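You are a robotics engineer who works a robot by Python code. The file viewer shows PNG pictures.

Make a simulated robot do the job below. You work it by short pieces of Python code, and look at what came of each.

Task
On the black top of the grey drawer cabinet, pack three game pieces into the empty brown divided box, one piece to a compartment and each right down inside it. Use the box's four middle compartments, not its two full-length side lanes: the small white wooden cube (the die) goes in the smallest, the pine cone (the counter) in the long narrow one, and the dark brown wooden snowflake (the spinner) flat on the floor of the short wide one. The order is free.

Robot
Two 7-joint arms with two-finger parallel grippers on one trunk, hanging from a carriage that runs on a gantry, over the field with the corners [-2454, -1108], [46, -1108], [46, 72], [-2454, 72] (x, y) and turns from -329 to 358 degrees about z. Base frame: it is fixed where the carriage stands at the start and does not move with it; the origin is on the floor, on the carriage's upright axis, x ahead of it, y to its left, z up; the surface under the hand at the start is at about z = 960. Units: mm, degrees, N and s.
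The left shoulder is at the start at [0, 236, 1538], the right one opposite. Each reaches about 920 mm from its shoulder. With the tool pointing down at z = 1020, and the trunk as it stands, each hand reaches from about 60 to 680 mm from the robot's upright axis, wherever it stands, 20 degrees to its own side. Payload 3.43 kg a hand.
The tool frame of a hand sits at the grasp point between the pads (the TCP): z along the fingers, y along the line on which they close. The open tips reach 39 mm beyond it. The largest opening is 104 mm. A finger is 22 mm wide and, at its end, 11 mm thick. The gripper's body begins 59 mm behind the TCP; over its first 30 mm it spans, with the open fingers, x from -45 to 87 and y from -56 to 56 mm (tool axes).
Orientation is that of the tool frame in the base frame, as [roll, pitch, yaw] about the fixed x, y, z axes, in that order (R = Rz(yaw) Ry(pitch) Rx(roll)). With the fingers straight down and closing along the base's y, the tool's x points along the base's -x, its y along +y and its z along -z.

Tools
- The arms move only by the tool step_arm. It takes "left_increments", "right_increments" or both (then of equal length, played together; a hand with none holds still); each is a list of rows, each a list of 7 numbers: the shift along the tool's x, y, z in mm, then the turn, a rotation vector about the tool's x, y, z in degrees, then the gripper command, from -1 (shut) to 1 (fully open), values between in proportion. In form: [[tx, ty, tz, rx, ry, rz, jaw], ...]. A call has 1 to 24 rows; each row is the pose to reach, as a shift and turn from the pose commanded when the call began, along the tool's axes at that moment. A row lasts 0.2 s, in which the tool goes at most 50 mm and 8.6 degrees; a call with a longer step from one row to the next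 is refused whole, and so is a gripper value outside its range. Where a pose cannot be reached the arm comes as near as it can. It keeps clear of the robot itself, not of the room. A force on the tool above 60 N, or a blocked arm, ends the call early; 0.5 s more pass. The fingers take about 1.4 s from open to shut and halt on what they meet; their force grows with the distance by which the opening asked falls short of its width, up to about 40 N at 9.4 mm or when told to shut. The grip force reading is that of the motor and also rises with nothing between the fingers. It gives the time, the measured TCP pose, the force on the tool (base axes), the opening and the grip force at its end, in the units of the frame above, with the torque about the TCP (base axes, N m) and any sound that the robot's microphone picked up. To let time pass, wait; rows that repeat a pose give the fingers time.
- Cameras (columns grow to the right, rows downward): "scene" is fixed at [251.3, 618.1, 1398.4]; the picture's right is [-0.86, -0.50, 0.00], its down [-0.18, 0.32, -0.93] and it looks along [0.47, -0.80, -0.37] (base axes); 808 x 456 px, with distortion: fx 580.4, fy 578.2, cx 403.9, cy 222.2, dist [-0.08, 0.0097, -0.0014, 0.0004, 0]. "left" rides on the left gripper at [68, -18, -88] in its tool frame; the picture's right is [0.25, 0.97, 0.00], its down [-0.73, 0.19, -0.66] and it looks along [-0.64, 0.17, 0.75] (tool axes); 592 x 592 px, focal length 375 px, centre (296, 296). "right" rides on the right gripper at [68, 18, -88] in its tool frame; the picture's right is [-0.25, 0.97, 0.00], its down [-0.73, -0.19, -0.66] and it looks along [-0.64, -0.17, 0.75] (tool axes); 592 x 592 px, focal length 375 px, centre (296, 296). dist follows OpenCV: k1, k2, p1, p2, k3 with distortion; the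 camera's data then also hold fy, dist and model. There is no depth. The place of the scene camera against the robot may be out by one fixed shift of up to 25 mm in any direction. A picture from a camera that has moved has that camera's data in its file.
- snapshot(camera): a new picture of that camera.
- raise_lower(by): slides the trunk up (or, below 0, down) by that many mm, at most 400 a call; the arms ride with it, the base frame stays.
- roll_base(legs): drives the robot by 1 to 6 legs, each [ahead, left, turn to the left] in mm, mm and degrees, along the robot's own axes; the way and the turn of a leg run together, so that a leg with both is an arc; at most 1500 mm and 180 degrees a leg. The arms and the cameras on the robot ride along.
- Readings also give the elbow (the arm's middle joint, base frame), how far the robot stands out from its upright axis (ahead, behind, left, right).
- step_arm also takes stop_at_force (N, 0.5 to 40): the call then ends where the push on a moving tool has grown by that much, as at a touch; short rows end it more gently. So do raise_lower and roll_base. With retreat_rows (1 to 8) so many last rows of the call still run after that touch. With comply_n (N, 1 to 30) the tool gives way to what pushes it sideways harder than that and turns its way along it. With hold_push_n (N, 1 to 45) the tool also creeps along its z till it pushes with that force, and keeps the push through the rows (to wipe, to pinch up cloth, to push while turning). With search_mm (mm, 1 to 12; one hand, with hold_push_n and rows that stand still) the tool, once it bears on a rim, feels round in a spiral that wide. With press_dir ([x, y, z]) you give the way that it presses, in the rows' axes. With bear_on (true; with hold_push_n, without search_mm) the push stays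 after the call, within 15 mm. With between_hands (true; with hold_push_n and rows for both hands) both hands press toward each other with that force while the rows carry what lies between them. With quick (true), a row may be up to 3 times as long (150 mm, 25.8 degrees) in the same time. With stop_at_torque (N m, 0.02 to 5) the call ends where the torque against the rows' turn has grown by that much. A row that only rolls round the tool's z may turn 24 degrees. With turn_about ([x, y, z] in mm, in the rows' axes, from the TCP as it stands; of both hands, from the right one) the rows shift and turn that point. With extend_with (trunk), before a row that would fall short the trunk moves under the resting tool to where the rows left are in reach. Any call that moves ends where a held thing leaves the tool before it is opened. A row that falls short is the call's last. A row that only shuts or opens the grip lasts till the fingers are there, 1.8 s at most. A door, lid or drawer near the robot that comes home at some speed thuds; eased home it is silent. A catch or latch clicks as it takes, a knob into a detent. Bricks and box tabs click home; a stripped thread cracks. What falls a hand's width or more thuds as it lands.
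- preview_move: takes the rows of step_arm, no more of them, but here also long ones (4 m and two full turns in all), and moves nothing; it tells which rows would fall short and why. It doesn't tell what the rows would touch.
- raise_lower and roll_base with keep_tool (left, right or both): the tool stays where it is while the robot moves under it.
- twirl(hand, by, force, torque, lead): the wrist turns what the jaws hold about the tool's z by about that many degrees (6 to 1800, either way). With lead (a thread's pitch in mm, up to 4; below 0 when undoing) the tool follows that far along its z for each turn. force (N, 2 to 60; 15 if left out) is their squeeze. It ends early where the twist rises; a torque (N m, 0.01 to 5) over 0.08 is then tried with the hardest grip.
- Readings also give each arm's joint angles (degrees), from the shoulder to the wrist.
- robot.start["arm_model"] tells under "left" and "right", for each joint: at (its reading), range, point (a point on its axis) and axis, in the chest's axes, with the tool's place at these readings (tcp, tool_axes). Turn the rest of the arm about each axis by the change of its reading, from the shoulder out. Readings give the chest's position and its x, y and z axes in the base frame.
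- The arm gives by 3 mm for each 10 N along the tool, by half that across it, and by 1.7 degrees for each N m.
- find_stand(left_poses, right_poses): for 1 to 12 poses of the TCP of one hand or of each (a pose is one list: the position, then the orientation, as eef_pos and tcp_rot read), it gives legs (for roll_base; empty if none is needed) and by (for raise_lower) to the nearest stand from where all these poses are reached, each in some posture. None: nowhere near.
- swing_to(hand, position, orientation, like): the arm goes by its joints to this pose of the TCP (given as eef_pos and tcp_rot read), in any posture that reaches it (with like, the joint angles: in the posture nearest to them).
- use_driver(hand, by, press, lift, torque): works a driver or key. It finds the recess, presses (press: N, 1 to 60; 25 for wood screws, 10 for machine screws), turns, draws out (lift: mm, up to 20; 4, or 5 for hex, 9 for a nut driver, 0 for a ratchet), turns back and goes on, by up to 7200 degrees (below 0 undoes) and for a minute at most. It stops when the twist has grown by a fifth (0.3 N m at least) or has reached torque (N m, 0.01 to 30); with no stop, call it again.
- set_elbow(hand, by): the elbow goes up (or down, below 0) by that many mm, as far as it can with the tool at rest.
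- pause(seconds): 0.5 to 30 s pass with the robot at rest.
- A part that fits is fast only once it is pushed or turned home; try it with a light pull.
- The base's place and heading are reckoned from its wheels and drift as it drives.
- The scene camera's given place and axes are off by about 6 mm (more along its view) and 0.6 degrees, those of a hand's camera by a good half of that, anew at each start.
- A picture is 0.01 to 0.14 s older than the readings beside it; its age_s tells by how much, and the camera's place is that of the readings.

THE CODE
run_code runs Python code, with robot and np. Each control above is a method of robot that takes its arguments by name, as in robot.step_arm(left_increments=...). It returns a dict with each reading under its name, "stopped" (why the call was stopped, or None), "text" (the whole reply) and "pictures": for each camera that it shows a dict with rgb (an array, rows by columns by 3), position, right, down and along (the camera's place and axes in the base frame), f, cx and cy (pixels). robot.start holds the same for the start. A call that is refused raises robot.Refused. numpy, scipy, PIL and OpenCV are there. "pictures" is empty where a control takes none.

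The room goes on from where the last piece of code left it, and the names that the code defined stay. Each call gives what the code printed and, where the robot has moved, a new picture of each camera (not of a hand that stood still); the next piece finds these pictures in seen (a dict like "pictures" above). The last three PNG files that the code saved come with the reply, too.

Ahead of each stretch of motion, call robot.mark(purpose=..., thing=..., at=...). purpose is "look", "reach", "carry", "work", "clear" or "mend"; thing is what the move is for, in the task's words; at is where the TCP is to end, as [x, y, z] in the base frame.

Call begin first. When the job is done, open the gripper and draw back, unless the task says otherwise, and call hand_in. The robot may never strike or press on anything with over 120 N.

Request:
begin()

```text
The code runs in /workdir/runs/start0.
time_s: 0.0
left_eef_pos: [615.4, 237.5, 1275.8]
left_tcp_rot: [180.0, 0.0, 180.0]
left_ft_force: [-0.2, 1.1, 0.0]
left_wrist_torque: [0.0, -0.01, 0.02]
left_gripper_width: 104.2
left_grasp_force: 0.0
left_joint angles: [0.1, 52.3, -9.6, 75.3, 106.2, 163.5, 106.1]
left_elbow: [265.4, 235.8, 1344.9]
right_eef_pos: [431.8, -200.2, 1244.4]
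right_tcp_rot: [180.0, 0.1, 180.0]
right_ft_force: [-0.3, -0.3, -0.6]
right_wrist_torque: [-0.01, -0.05, -0.01]
right_gripper_width: 104.0
right_grasp_force: 0.1
right_joint angles: [-4.7, -23.5, 73.4, 68.2, 105.8, 163.9, 110.5]
right_elbow: [81.7, -228.0, 1313.5]
trunk travel left (down, up): [-551.0, 89.0]
robot x, y, heading: [2.9, 1.3, -0.1]
stands out: [673.0, 142.0, 307.0, 312.0]
chest position: [-0.4, 0.1, 1538.5]
chest axes: [[1.0, 0.0, 0.0], [0.0, 1.0, 0.0], [0.0, 0.0, 1.0]]
at 0 s; pictures: scene, right, left
```

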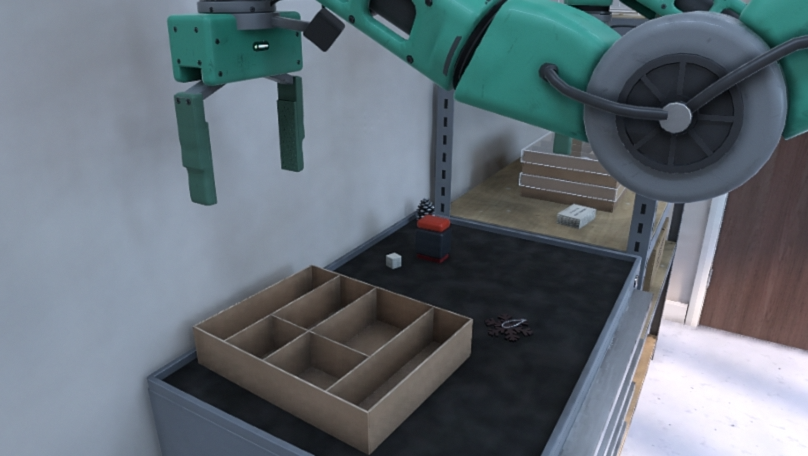

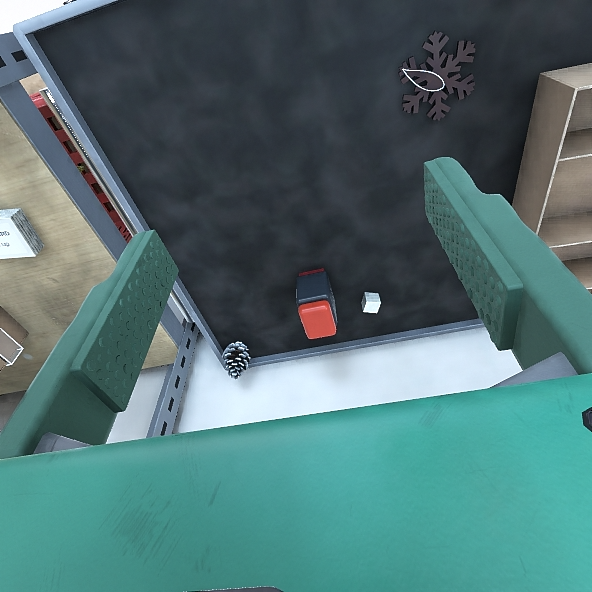

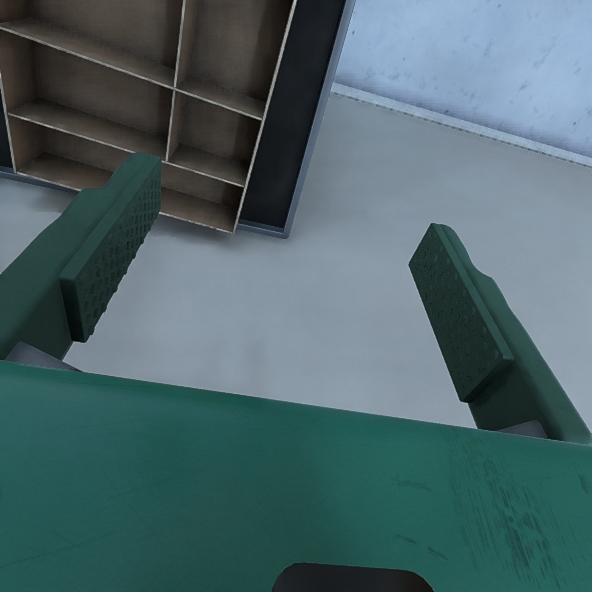

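```python
import cv2, json
from PIL import Image
S=robot.start
print(S.keys())
for k,p in S['pictures'].items():
    print(k,{a:(b if a!='rgb' else b.shape) for a,b in p.items()})
print(S['arm_model'])
P0=S['pictures']
def crop(p,box,scale,name,grid=True):
    im=Image.fromarray(p['rgb']).crop(box)
    im=im.resize((im.width*scale,im.height*scale),Image.BICUBIC)
    im.save(name)
crop(P0['scene'],(170,180,570,456),3,'a.png')
crop(P0['right'],(200,240,400,400),5,'b.png')
crop(P0['right'],(380,10,592,180),5,'c.png')
```

```text
dict_keys(['stopped', 'text', 'time_s', 'left_eef_pos', 'left_tcp_rot', 'left_ft_force', 'left_wrist_torque', 'left_gripper_width', 'left_grasp_force', 'left_joint angles', 'left_elbow', 'right_eef_pos', 'right_tcp_rot', 'right_ft_force', 'right_wrist_torque', 'right_gripper_width', 'right_grasp_force', 'right_joint angles', 'right_elbow', 'trunk travel left (down, up)', 'robot x, y, heading', 'stands out', 'chest position', 'chest axes', 'pictures', 'arm_model'])
scene {'position': array([ 251.3,  618.1, 1398.4]), 'right': array([-0.8648, -0.5021,  0.    ]), 'down': array([-0.1843,  0.3174, -0.9302]), 'along': array([ 0.467 , -0.8045, -0.367 ]), 'f': 580.4, 'cx': 403.9, 'cy': 222.2, 'fy': 578.2, 'dist': array([-0.08  ,  0.0097, -0.0014,  0.0004,  0.    ]), 'model': 'radial', 'age_s': 0.094, 'rgb': (456, 808, 3)}
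right {'position': array([ 361.6, -182.2, 1332.1]), 'right': array([2.532e-01, 9.675e-01, 1.000e-04]), 'down': array([ 0.7302, -0.1911,  0.656 ]), 'along': array([ 0.6346, -0.1659, -0.7548]), 'f': 375.0, 'cx': 296.0, 'cy': 296.0, 'age_s': 0.025, 'rgb': (592, 592, 3)}
left {'position': array([ 545.5,  219. , 1362.2]), 'right': array([-0.2517,  0.9678,  0.0011]), 'down': array([0.7295, 0.1889, 0.6574]), 'along': array([ 0.636 ,  0.1663, -0.7536]), 'f': 375.0, 'cx': 296.0, 'cy': 296.0, 'age_s': 0.056, 'rgb': (592, 592, 3)}
{'left': {'at': [0.11, 52.32, -9.65, 75.28, 106.2, 163.46, 106.08], 'range': [[-107.0, 107.0], [-66.0, 124.0], [-26.0, 95.0], [2.0, 147.0], [-164.0, 164.0], [-164.0, 164.0], [-172.0, 172.0]], 'point': [[0.0, 235.9, 102.8], [0.0, 235.9, 0.0], [128.0, 236.2, -98.8], [265.2, 236.4, -192.3], [389.2, 236.7, -168.9], [615.4, 237.1, -48.9], [615.4, 237.1, -118.9]], 'axis': [[0.0, 0.0, 1.0], [0.002, -1.0, 0.0], [0.002, -1.0, 0.0], [0.002, -1.0, 0.0], [-0.8833, -0.0018, -0.4687], [-0.8321, 0.2399, 0.5001], [-0.0001, -0.0001, 1.0]], 'slides': [False, False, False, False, False, False, False], 'tcp': [615.4, 237.1, -263.4], 'tool_axes': [[-1.0, 0.0, -0.0001], [0.0, 1.0, 0.0001], [0.0001, 0.0001, -1.0]]}, 'right': {'at': [-4.65, -23.51, 73.4, 68.17, 105.82, 163.87, 110.48], 'range': [[-107.0, 107.0], [-66.0, 124.0], [-26.0, 95.0], [2.0, 147.0], [-164.0, 164.0], [-164.0, 164.0], [-172.0, 172.0]], 'point': [[0.0, -235.9, 102.8], [0.0, -235.9, 0.0], [-64.3, -241.1, -148.3], [83.1, -229.1, -223.7], [206.6, -219.1, -200.2], [431.9, -200.7, -79.7], [431.9, -200.7, -149.7]], 'axis': [[0.0, 0.0, -1.0], [0.0812, -0.9967, 0.0], [0.0812, -0.9967, 0.0], [0.0812, -0.9967, 0.0], [0.8796, 0.0716, 0.4703], [0.8113, 0.3029, -0.5], [0.0002, 0.0, -1.0]], 'slides': [False, False, False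, False, False, False, False], 'tcp': [431.9, -200.7, -294.2], 'tool_axes': [[-1.0, 0.0001, -0.0002], [0.0001, 1.0, 0.0], [0.0002, 0.0, -1.0]]}}
at 0 s; pictures: a.png, b.png, c.png
```

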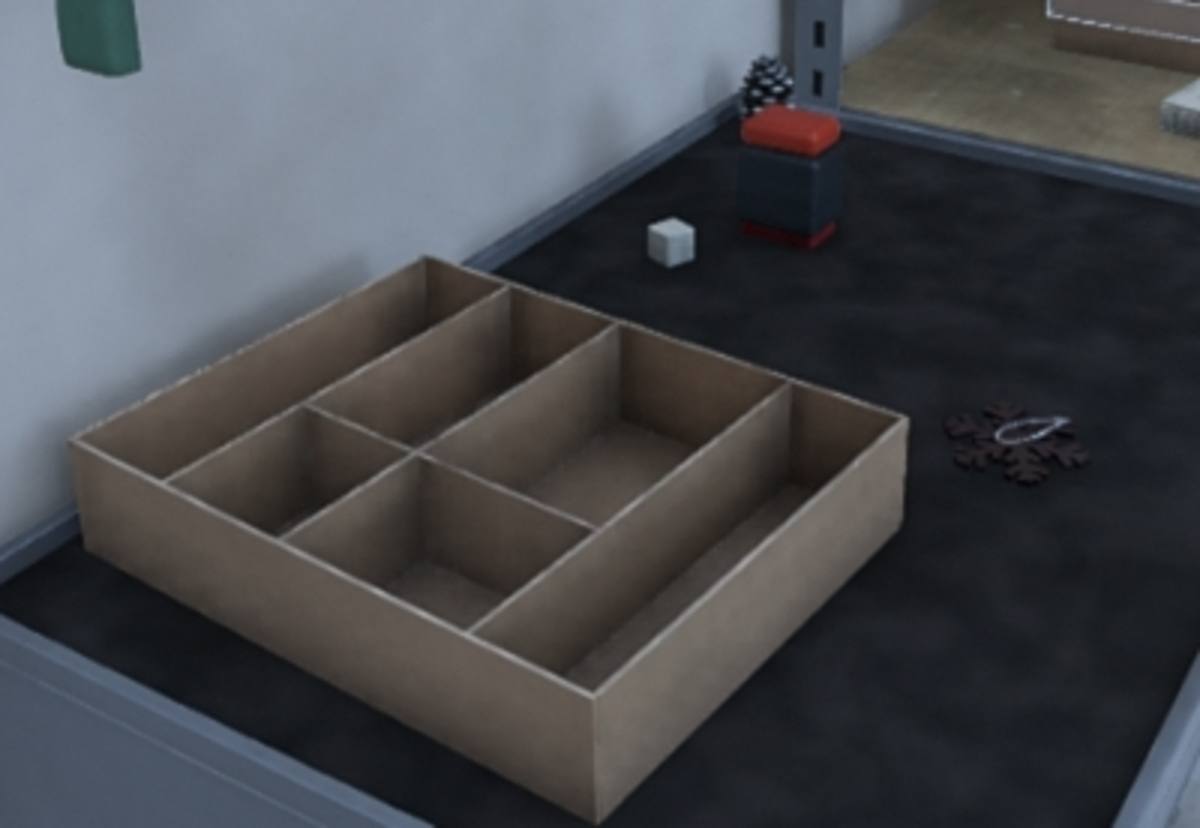

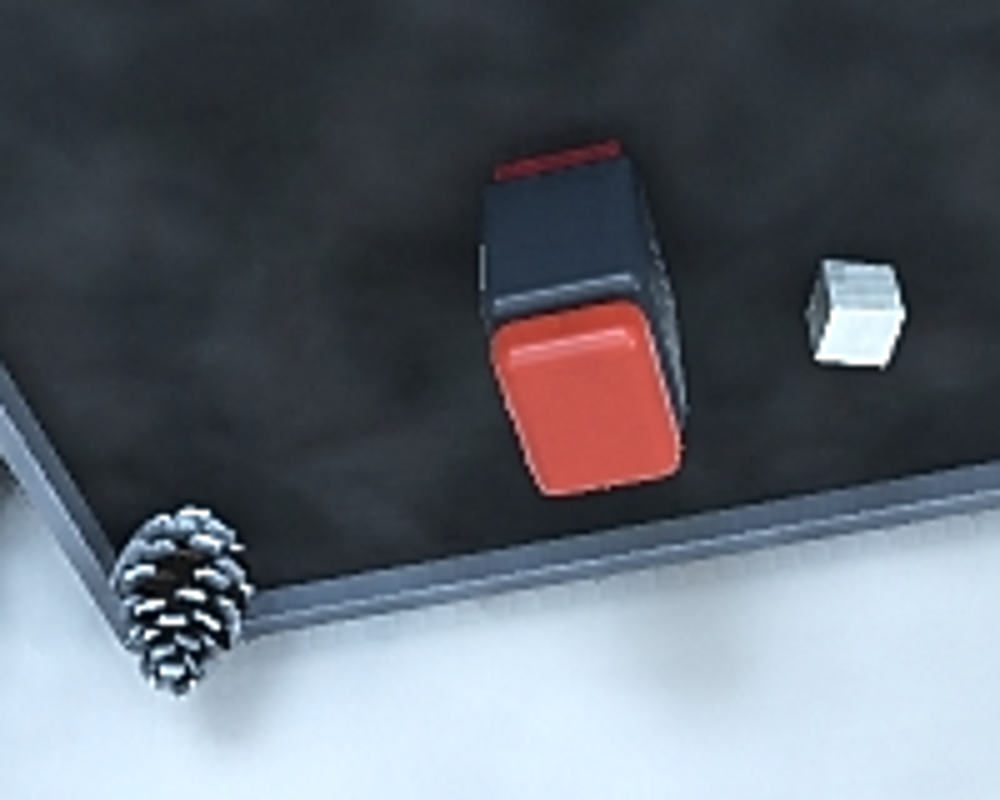

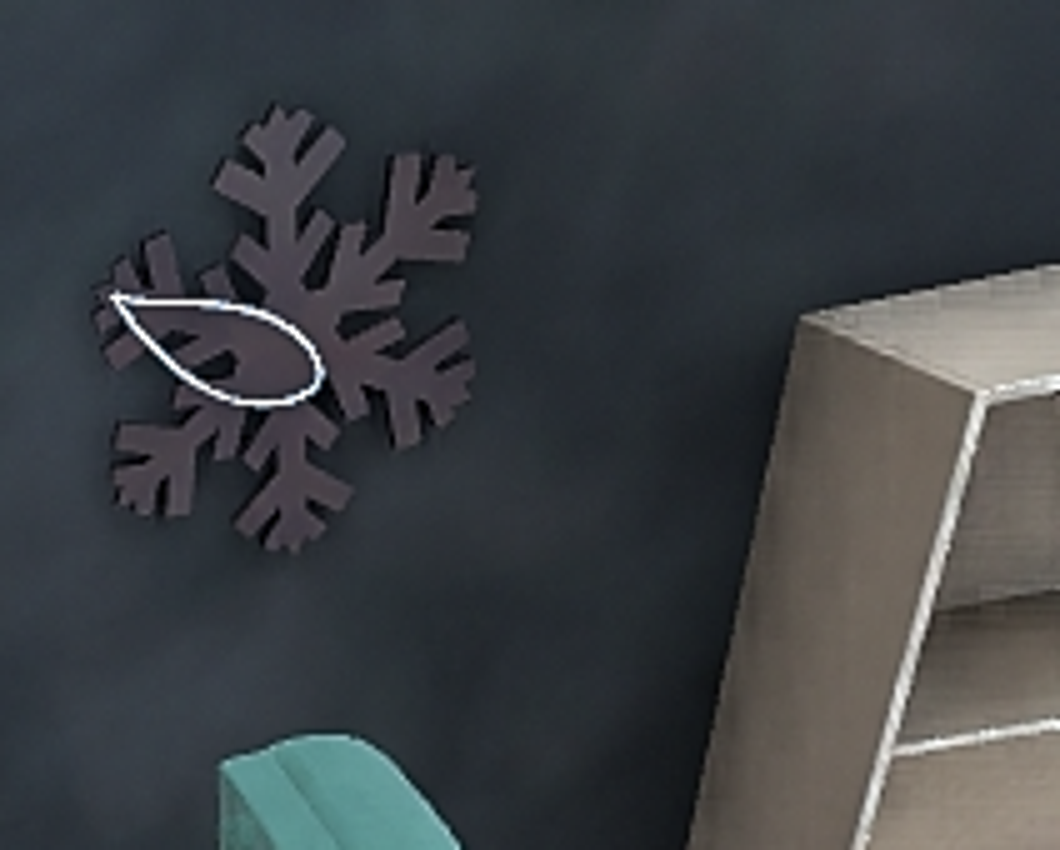

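```python
from scipy.spatial.transform import Rotation as Rot
np.set_printoptions(precision=1,suppress=True)
def ray(p,u,v):
    if 'dist' in p and p.get('dist') is not None:
        K=np.array([[p['f'],0,p['cx']],[0,p.get('fy',p['f']),p['cy']],[0,0,1]])
        x,y=cv2.undistortPoints(np.array([[[u,v]]],float),K,np.array(p['dist'],float))[0,0]
    else:
        x,y=(u-p['cx'])/p['f'],(v-p['cy'])/p['f']
    d=np.array(p['right'])*x+np.array(p['down'])*y+np.array(p['along'])
    return np.array(p['position'],float),d/np.linalg.norm(d)
def onz(p,u,v,z):
    o,d=ray(p,u,v); return o+d*(z-o[2])/d[2]
def tri(*obs):
    A=np.zeros((3,3));b=np.zeros(3);rs=[ray(*o) for o in obs]
    for o,d in rs:
        M=np.eye(3)-np.outer(d,d);A+=M;b+=M@o
    X=np.linalg.solve(A,b)
    return X,[round(float(np.linalg.norm(np.cross(X-o,d))),1) for o,d in rs]
def proj(p,X):
    X=np.atleast_2d(np.array(X,float))-p['position']
    c=np.stack([X@p['right'],X@p['down'],X@p['along']],1)
    if 'dist' in p and p.get('dist') is not None:
        K=np.array([[p['f'],0,p['cx']],[0,p.get('fy',p['f']),p['cy']],[0,0,1]])
        return cv2.projectPoints(c,np.zeros(3),np.zeros(3),K,np.array(p['dist'],float))[0][:,0]
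    return np.stack([p['cx']+p['f']*c[:,0]/c[:,2],p['cy']+p['f']*c[:,1]/c[:,2]],1)
sc,rc,lc=P0['scene'],P0['right'],P0['left']
A=lambda x,y:(sc,170+x/3-.33,180+y/3-.33)
print('die',tri(A(671,242),(rc,371.5,302.5)))
print('flake',tri(A(1015,443),(rc,438,76)))
print('cone top',tri(A(767,58),(rc,235.5,377)))
print('box corner near -y top',tri(A(906,417),(rc,576,89)))
print('box corner near -y bot',tri(A(902,525),(rc,540.5,73)))
print('box far +y top',tri(A(72,441),(lc,233.5,232.5)))
print('mid cross',tri(A(416,451),(lc,174,89)))
print('cross2',tri(A(305,403),(lc,165,162)))
print('cab corner',tri((sc,148,378),(lc,287,237)))
print('stamp top',tri(A(790,120),(rc,318,322)))
crop(lc,(0,0,360,260),3,'a.png')
crop(sc,(370,180,490,290),8,'b.png')
crop(rc,(140,300,290,440),7,'c.png')
```

```text
die (array([ 723.5, -168.7,  958.1]), [7.8, 7.8])
flake (array([472. , -75.8, 951.2]), [9.2, 9.2])
cone top (array([ 776.7, -381. , 1000.3]), [5.3, 5.3])
box corner near -y top (array([ 493.1,   14.1, 1005.9]), [8.2, 8.2])
box corner near -y bot (array([492.2,  13.2, 950.4]), [8.4, 8.4])
box far +y top (array([ 779.7,  212.9, 1011.2]), [9.2, 9.2])
mid cross (array([ 650.4,  145.8, 1015.7]), [8.8, 8.8])
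cross2 (array([ 716.4,  139.5, 1014. ]), [8.9, 8.9])
cab corner (array([798.7, 276.8, 965.5]), [9.1, 9.1])
stamp top (array([ 681.6, -236.6, 1019.6]), [8.3, 8.3])
at 0 s; pictures: a.png, b.png, c.png
```

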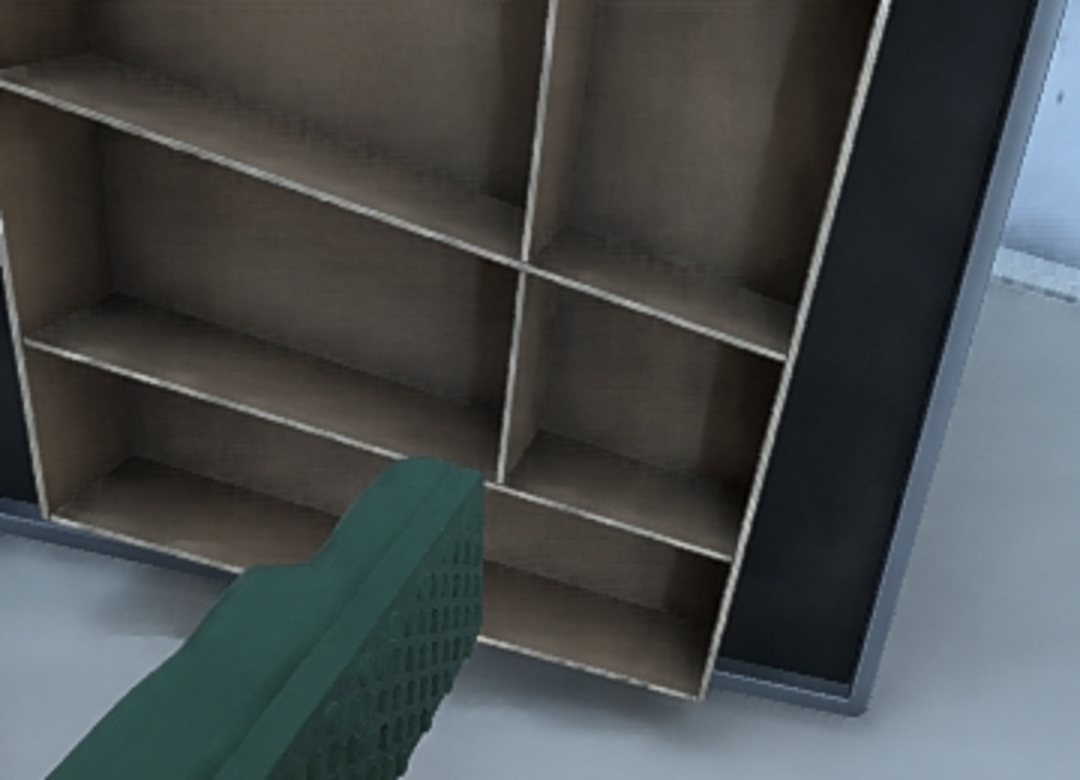

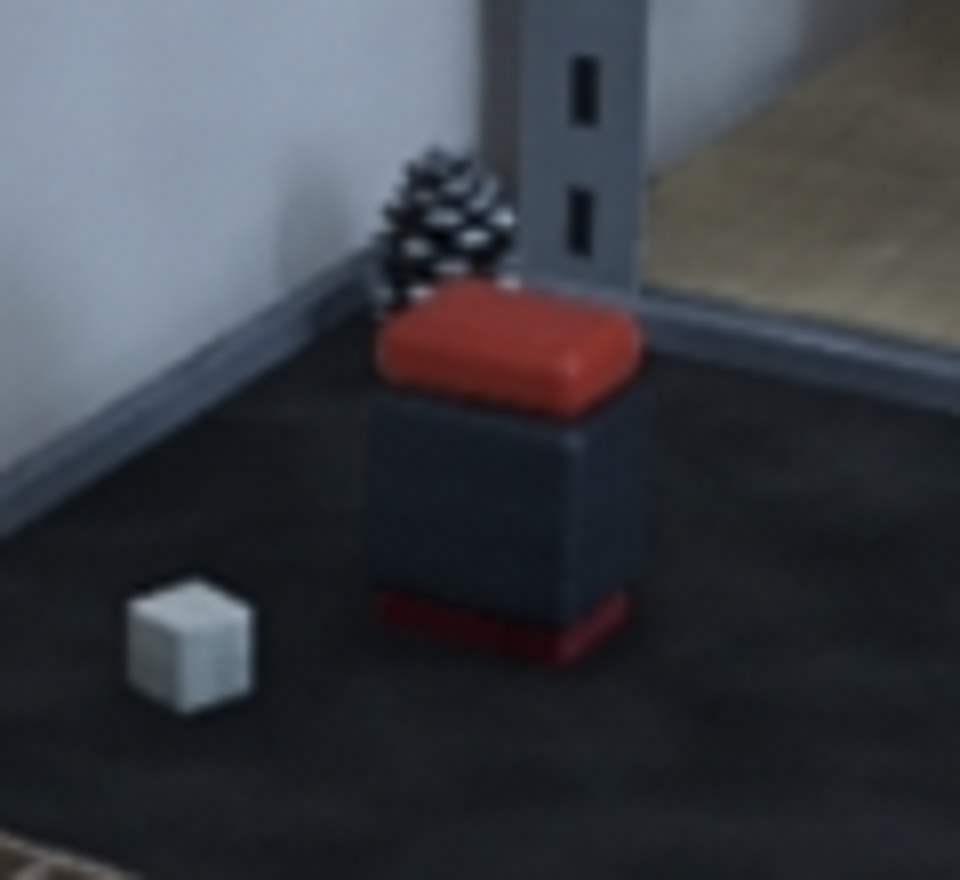

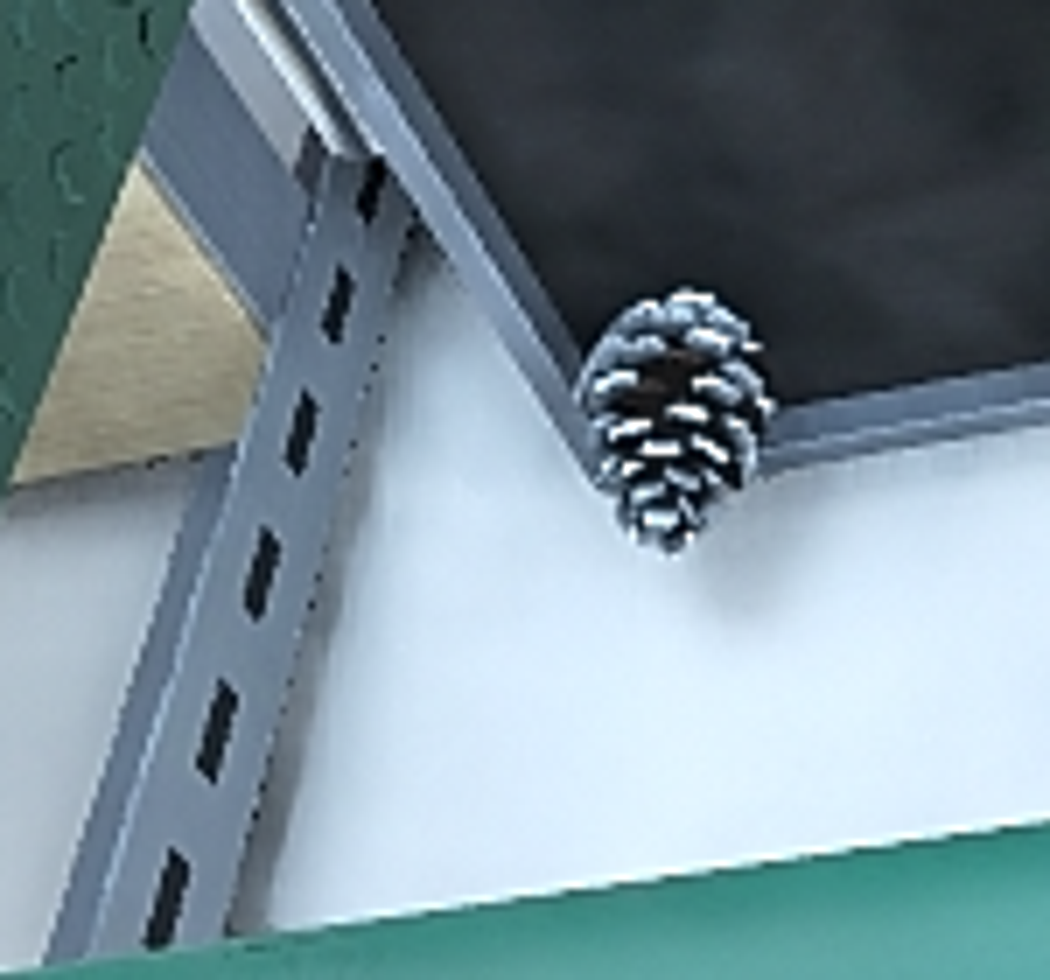

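```python
crop(sc,(160,60,330,220),6,'a.png')
crop(rc,(492,50,592,300),4,'b.png')
crop(sc,(470,295,550,355),12,'c.png')
```

```text
at 0 s; pictures: a.png, b.png, c.png
```

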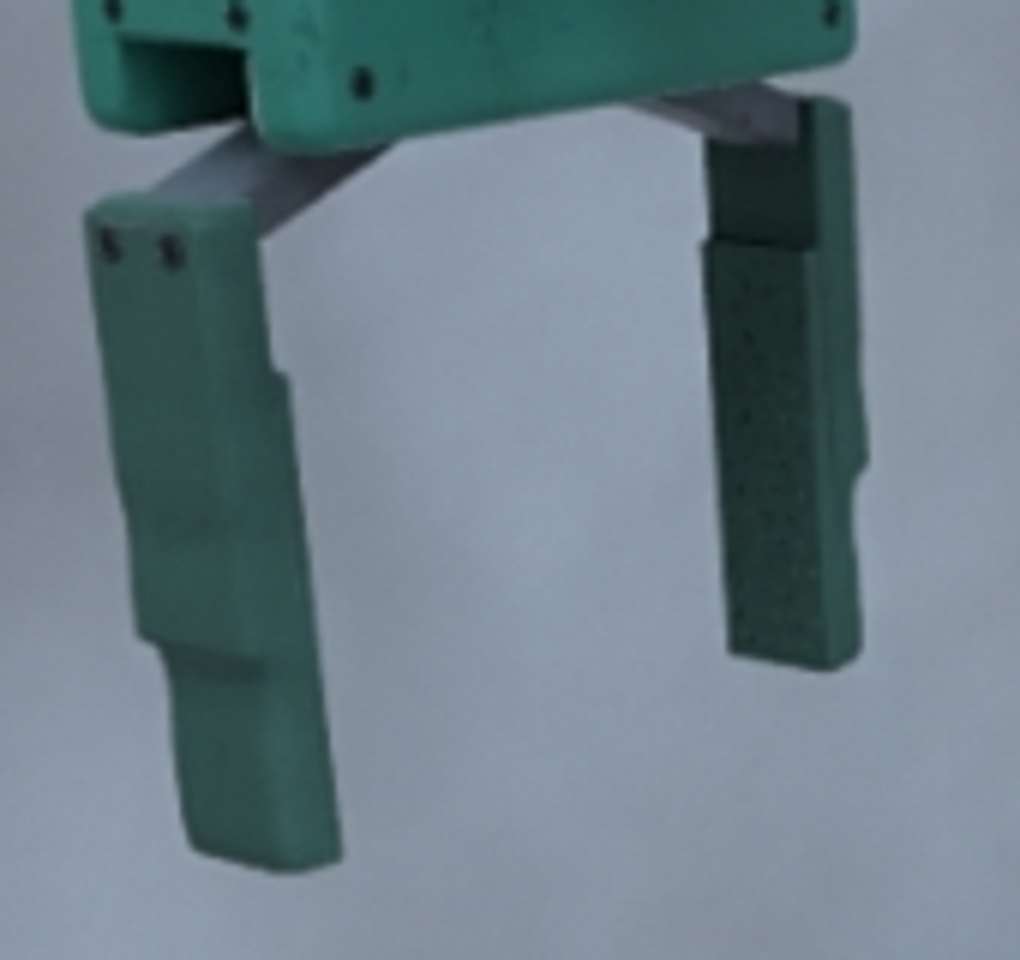

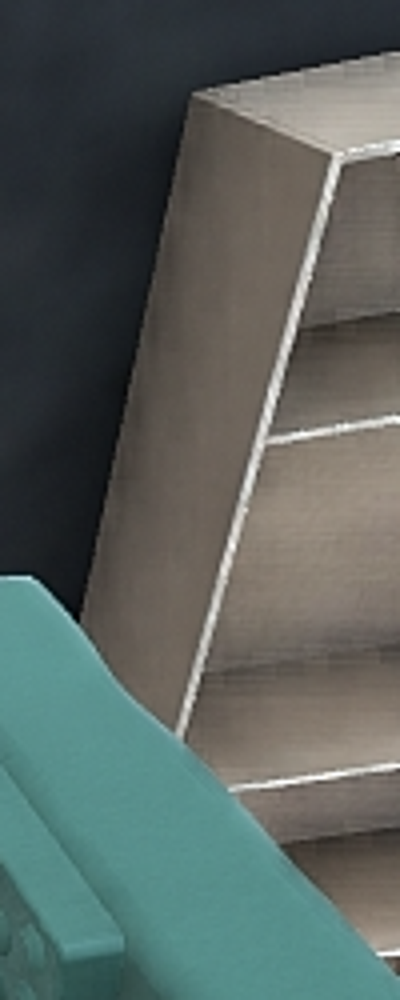

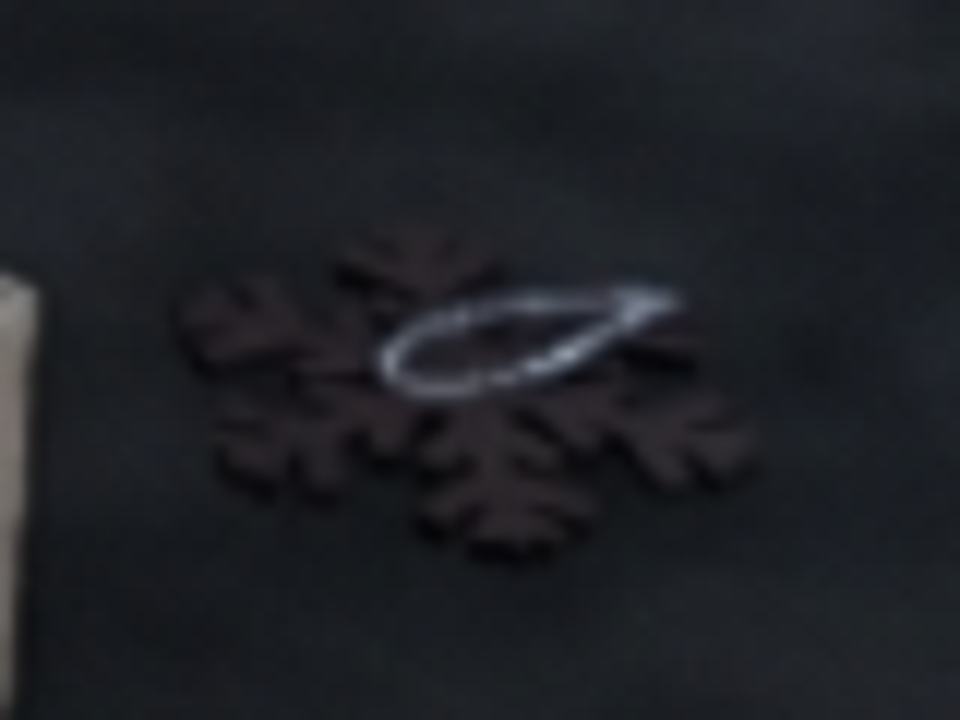

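```python
from scipy.optimize import least_squares
def C(x0,y0,s): return lambda x,y:np.array([x0+x/s-.5,y0+y/s-.5])
a3=C(170,180,3); l3=C(0,0,3); r4=C(492,50,4); f6=C(160,60,6); r5=C(200,240,5); s8=C(370,180,8); r5b=C(380,10,5); s12=C(470,295,12)
def adj(p,e):
    q=dict(p);R=Rot.from_rotvec(np.radians(e[3:6])).as_matrix()
    q['position']=p['position']+e[:3]
    for k in('right','down','along'): q[k]=R@p[k]
    return q
# box params: ox,oy,yaw,L(x),W(y),ztop,ztab,d3,d2,d1,cross
def bp(b,u,v,z):
    c,s=np.cos(np.radians(b[2])),np.sin(np.radians(b[2]))
    U={'n':0,'f':b[3],'3':b[7],'2':b[8],'1':b[9]}.get(u,u);V={'-':0,'+':b[4],'c':b[10]}.get(v,v);Z={'t':b[5],'b':b[6]}.get(z,z)
    return np.array([b[0]+c*U-s*V,b[1]+s*U+c*V,Z])
obs=[('s','f+t',a3(73,441)),('s','f-t',a3(425,257)),('s','n-t',a3(906,418)),('s','n+t',a3(594,696)),('s','n+b',a3(597,822)),('s','f+b',a3(87,548)),('s','n-b',a3(901,525)),
('s','1+t',a3(164,483)),('s','2+t',a3(281,541)),('s','3+t',a3(468,633)),('s','1-t',a3(510,285)),('s','2-t',a3(617,321)),('s','3-t',a3(788,378)),
('s','1ct',a3(305,403)),('s','2ct',a3(416,451)),('s','3ct',a3(596,530)),
('l','f+t',l3(702,697)),('l','f-t',l3(46,516)),('l','1+t',l3(737,560)),('l','1-t',l3(19,340)),('l','1ct',l3(501,486)),('l','2+t',l3(791,361)),('l','2ct',l3(524,266)),
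('r','n-t',r4(337,158)),('r','n-b',r4(193,96)),('r','3-t',r4(263,442))]
free={'die':[('s',s8(191,602)),('r',r5(858,337))],'string':[('s',s12(680,298)),('r',r5b(113,296))],'loop':[('s',s12(385,365)),('r',r5b(318,390))],
'cabc':[('s',np.array([148.,378])),('l',l3(864,713))],'conetop':[('s',s8(445,158)),('r',r5(175,678))],'stamp':[('s',s8(510,320)),('r',r5(590,410))],
'cabn':[('s',np.array([641.,257])),('r',np.array([13.,27]))]}
fk=list(free)
known=[('s',[626.4,185.4,1236.8],f6(729,652)),('s',[604.4,185.4,1236.8],f6(826,670)),('s',[604.4,289.6,1236.8],f6(342,858))]
def unpack(x):
    return x[:11],{'s':adj(sc,x[11:17]),'l':adj(lc,x[17:23]),'r':adj(rc,x[23:29])},x[29:].reshape(-1,3)
def res(x):
    b,cams,F=unpack(x);r=[]
    for c,k,uv in obs: r+=list((proj(cams[c],bp(b,*k))[0]-uv)/0.6)
    for i,k in enumerate(fk):
        for c,uv in free[k]: r+=list((proj(cams[c],F[i])[0]-uv)/1.5)
    for c,X,uv in known: r+=list((proj(cams[c],X)[0]-uv)/1.5)
    r+=list(x[11:14]/15)+list(x[14:17]/.5)+list(x[17:20]/2.5)+list(x[20:23]/.3)+list(x[23:26]/2.5)+list(x[26:29]/.3)
    return np.array(r)
x0=np.r_[493,14,-5,270,225,1010,955,55,145,210,140,np.zeros(18),np.tile([600,-100,960],len(fk))].astype(float)
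sol=least_squares(res,x0);b,cams,F=unpack(sol.x)
print(b);print(sol.x[11:29].reshape(3,6));print(dict(zip(fk,F)));print(res(sol.x))
cov=np.linalg.inv(sol.jac.T@sol.jac);print(np.sqrt(np.diag(cov))[:17])
```

```text
[ 486.1   10.2   -3.9  272.   214.1 1014.7  959.9   56.7  150.3  215.9
  137.6]
[[ -9.6 -15.8   3.    0.1   0.6   0.2]
 [  0.1  -1.5   3.   -0.2  -0.2  -0. ]
 [  1.6   0.7   2.9   0.3  -0.2  -0.2]]
{'die': array([ 709.9, -170.1,  977.4]), 'string': array([ 449.9, -107.7,  963.3]), 'loop': array([473.9, -73.8, 964.3]), 'cabc': array([790.9, 269.2, 968.7]), 'conetop': array([ 760.1, -375.1, 1008.1]), 'stamp': array([ 667.2, -234.5, 1028.9]), 'cabn': array([ 339.8, -406. ,  967.8])}
[ 0.2 -0.6  0.  -0.9 -1.1 -0.2  0.9  0.   0.9 -0.5  2.2  0.7 -2.1  0.2
 -1.   0.7 -2.   0.2 -1.3  0.2  0.3 -0.3  0.9  0.2  1.   0.7 -0.9  0.3
  0.4  0.4  1.9 -0.7 -0.1  1.1  0.7  0.2  0.5 -0.1 -0.7 -0.8 -0.   0.6
 -0.7 -1.   0.3  0.5  0.  -0.6  1.   0.2 -0.9  0.7  0.2  0.2  0.   0.2
 -0.3 -0.1 -0.1 -0.2 -0.1 -0.1 -0.  -0.1 -0.2 -0.1 -0.1 -0.3 -0.1 -0.1
 -0.  -0.1  0.4  0.5  0.1  0.4 -0.   0.  -0.  -0.  -0.5 -0.5  0.1 -0.3
  0.1 -0.6 -0.6 -1.1  0.2  0.2  1.1  0.3  0.1 -0.6  1.2 -0.5 -0.6 -0.1
  0.6  0.3  1.1  1.  -0.7 -0.8]
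[1.7 2.3 0.2 2.2 1.5 2.1 2.5 0.5 1.3 1.8 1.1 3.9 3.1 2.1 0.2 0.2 0.2]
at 0 s; pictures: none, as the robot has not moved
```

```python
B=b.copy();E={'scene':sol.x[11:17].copy(),'left':sol.x[17:23].copy(),'right':sol.x[23:29].copy()}
def topview(p,x0,x1,y0,y1,z,s,name,step=10,gain=1.0):
    # image: up = +x, left = +y
    H,W=int((x1-x0)*s),int((y1-y0)*s)
    jj,ii=np.meshgrid(np.arange(W),np.arange(H))
    X=np.stack([x1-(ii+.5)/s,y1-(jj+.5)/s,np.full(ii.shape,z)],-1).reshape(-1,3)
    uv=proj(p,X).reshape(H,W,2).astype(np.float32)
    im=cv2.remap(p['rgb'],uv[...,0],uv[...,1],cv2.INTER_CUBIC)
    im=np.clip(im.astype(float)*gain,0,255).astype(np.uint8)
    ov=im.copy()
    for x in np.arange(np.ceil(x0/step)*step,x1,step):
        i=int((x1-x)*s);cv2.line(ov,(0,i),(W,i),(255,255,0),1)
    for y in np.arange(np.ceil(y0/step)*step,y1,step):
        j=int((y1-y)*s);cv2.line(ov,(j,0),(j,H),(255,255,0),1)
    out=cv2.addWeighted(im,.75,ov,.25,0)
    for x in np.arange(np.ceil(x0/step)*step,x1,step): cv2.putText(out,str(int(x)),(2,int((x1-x)*s)-2),0,.4,(255,255,0),1)
    for y in np.arange(np.ceil(y0/step)*step,y1,step): cv2.putText(out,str(int(y)),(int((y1-y)*s)+2,12),0,.4,(255,255,0),1)
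    Image.fromarray(out).save(name);return im
topview(cams['r'],415,515,-130,-30,963,9,'a.png',gain=1.6)
topview(cams['r'],630,760,-270,-140,977,7,'b.png')
topview(cams['r'],660,860,-520,-320,968,5,'c.png',step=20)
r7=C(140,300,7)
for n,uv in dict(base=(690,290),left=(578,400),right=(775,405),top=(668,552)).items():
    print(n,[onz(cams['r'],*r7(*uv),z) for z in(962,975,1008)])
for uv in [(826,308),(903,312),(886,366),(812,358)]: print(onz(cams['r'],*r5(*uv),977))
for uv in [(824,260),(893,264)]: print(onz(cams['r'],*r5(*uv),960))
for uv in [(127,602),(195,578),(254,602),(186,626)]: print(onz(cams['s'],*s8(*uv),977))
for uv in [(129,686),(186,714),(254,688)]: print(onz(cams['s'],*s8(*uv),960))
```

```text
base [array([ 741.1, -367.8,  962. ]), array([ 727.9, -361.3,  975. ]), array([ 694.5, -344.8, 1008. ])]
left [array([ 768.2, -404.1,  962. ]), array([ 754.1, -396.4,  975. ]), array([ 718.3, -376.7, 1008. ])]
right [array([ 781.3, -363.1,  962. ]), array([ 766.7, -356.8,  975. ]), array([ 729.7, -340.7, 1008. ])]
top [array([ 824.8, -404.8,  962. ]), array([ 808.7, -397.1,  975. ]), array([ 767.9, -377.3, 1008. ])]
[ 697.5 -176.7  977. ]
[ 704.1 -157.7  977. ]
[ 722.2 -164.3  977. ]
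[ 714.1 -182.7  977. ]
[ 696.3 -174.6  960. ]
[ 702.4 -157.2  960. ]
[ 723.1 -164.6  977. ]
[ 717.  -182.8  977. ]
[ 699.7 -178.8  977. ]
[ 706.  -160.9  977. ]
[ 719.4 -159.3  960. ]
[ 701.8 -154.1  960. ]
[ 695.9 -172.4  960. ]
at 0 s; pictures: a.png, b.png, c.png
```

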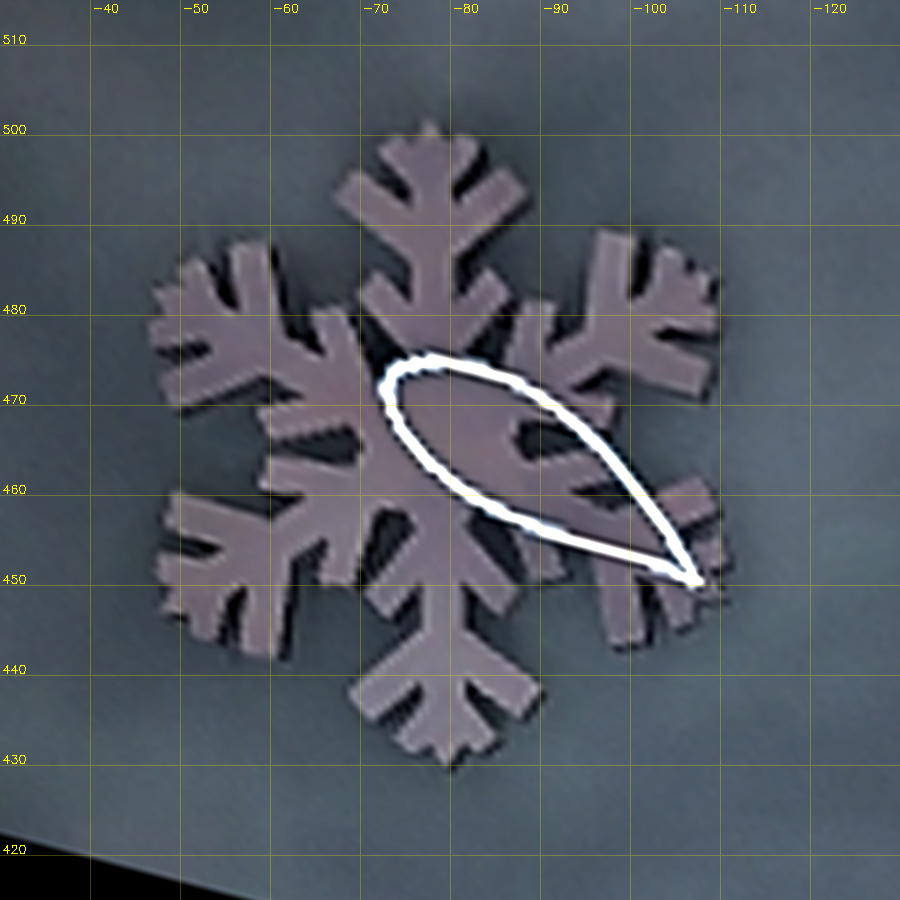

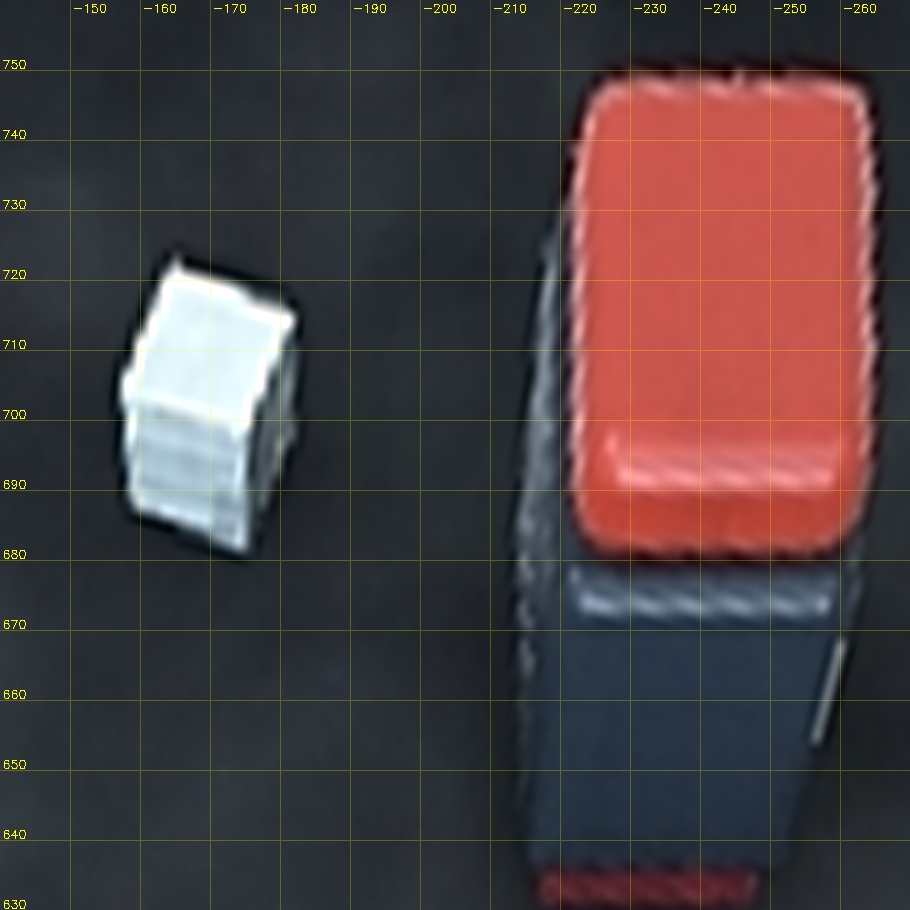

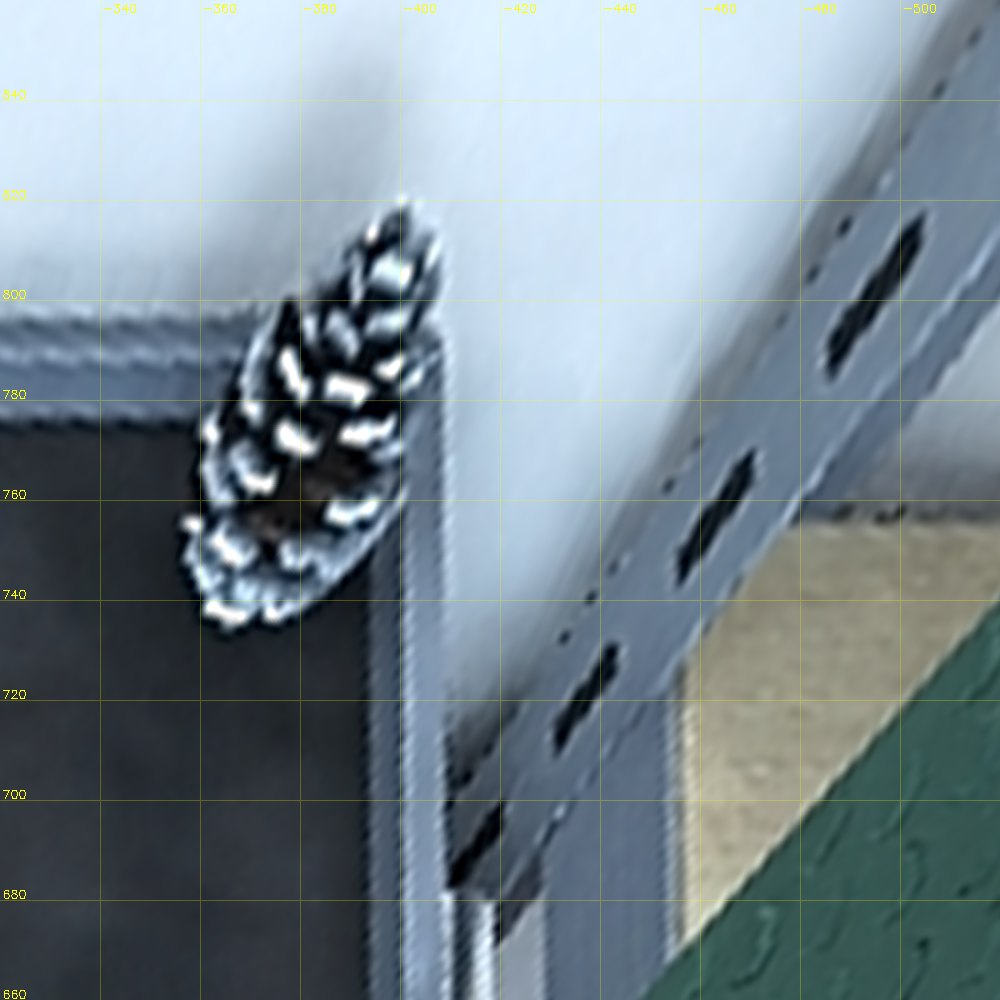

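```python
def Rof(rpy): return Rot.from_euler('xyz',rpy,degrees=True).as_matrix()
def planeview(p,O,U,V,ur,vr,s,name,step=5,gain=1.0):
    W,H=int((ur[1]-ur[0])*s),int((vr[1]-vr[0])*s)
    jj,ii=np.meshgrid(np.arange(W),np.arange(H))
    X=O+(ur[0]+(jj[...,None]+.5)/s)*U+(vr[0]+(ii[...,None]+.5)/s)*V
    uv=proj(p,X.reshape(-1,3)).reshape(H,W,2).astype(np.float32)
    im=cv2.remap(p['rgb'],uv[...,0],uv[...,1],cv2.INTER_CUBIC)
    im=np.clip(im.astype(float)*gain,0,255).astype(np.uint8);ov=im.copy()
    us=np.arange(np.ceil(ur[0]/step)*step,ur[1],step);vs=np.arange(np.ceil(vr[0]/step)*step,vr[1],step)
    for u in us: j=int((u-ur[0])*s);cv2.line(ov,(j,0),(j,H),(255,255,0),1)
    for v in vs: i=int((v-vr[0])*s);cv2.line(ov,(0,i),(W,i),(255,255,0),1)
    out=cv2.addWeighted(im,.75,ov,.25,0)
    for u in us: cv2.putText(out,str(int(u)),(int((u-ur[0])*s)+2,12),0,.4,(255,255,0),1)
    for v in vs: cv2.putText(out,str(int(v)),(2,int((v-vr[0])*s)-2),0,.4,(255,255,0),1)
    if name: Image.fromarray(out).save(name)
    return out
R=Rof(S['right_tcp_rot']);T=np.array(S['right_eef_pos'])
o1=planeview(rc,T+11*R[:,0],R[:,1],R[:,2],(35,85),(-55,50),9,None,gain=1.3)
o2=planeview(rc,T+11*R[:,0],R[:,1],R[:,2],(-85,-35),(-55,50),9,None,gain=1.3)
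Image.fromarray(np.hstack([o2,o1])).save('a.png')
R=Rof(S['left_tcp_rot']);T=np.array(S['left_eef_pos'])
o1=planeview(lc,T+11*R[:,0],R[:,1],R[:,2],(35,85),(-55,50),9,None,gain=1.6)
o2=planeview(lc,T+11*R[:,0],R[:,1],R[:,2],(-85,-35),(-55,50),9,None,gain=1.6)
Image.fromarray(np.hstack([o2,o1])).save('b.png')
print('skirting',onz(cams['l'],335,83,0),onz(cams['l'],590,156,0))
print('post holes',[tri((cams['s'],*s8(580,222)),(cams['r'],*r7(*uv))) for uv in[(338,305),(300,432),(262,572),(218,732),(165,900)]])
crop(sc,(400,0,808,330),3,'c.png')
```

```text
skirting [787.2 407.2   0. ] [ 777.9 1380.5    0. ]
post holes [(array([ 746.3, -447.4,  960. ]), [13.2, 13.2]), (array([ 767.9, -471.3,  957.7]), [0.8, 0.8]), (array([ 787.3, -491.7,  960.4]), [13.8, 13.8]), (array([ 802.4, -506.6,  969.9]), [30.9, 30.9]), (array([ 809.3, -513. ,  986. ]), [48.7, 48.7])]
at 0 s; pictures: a.png, b.png, c.png
```

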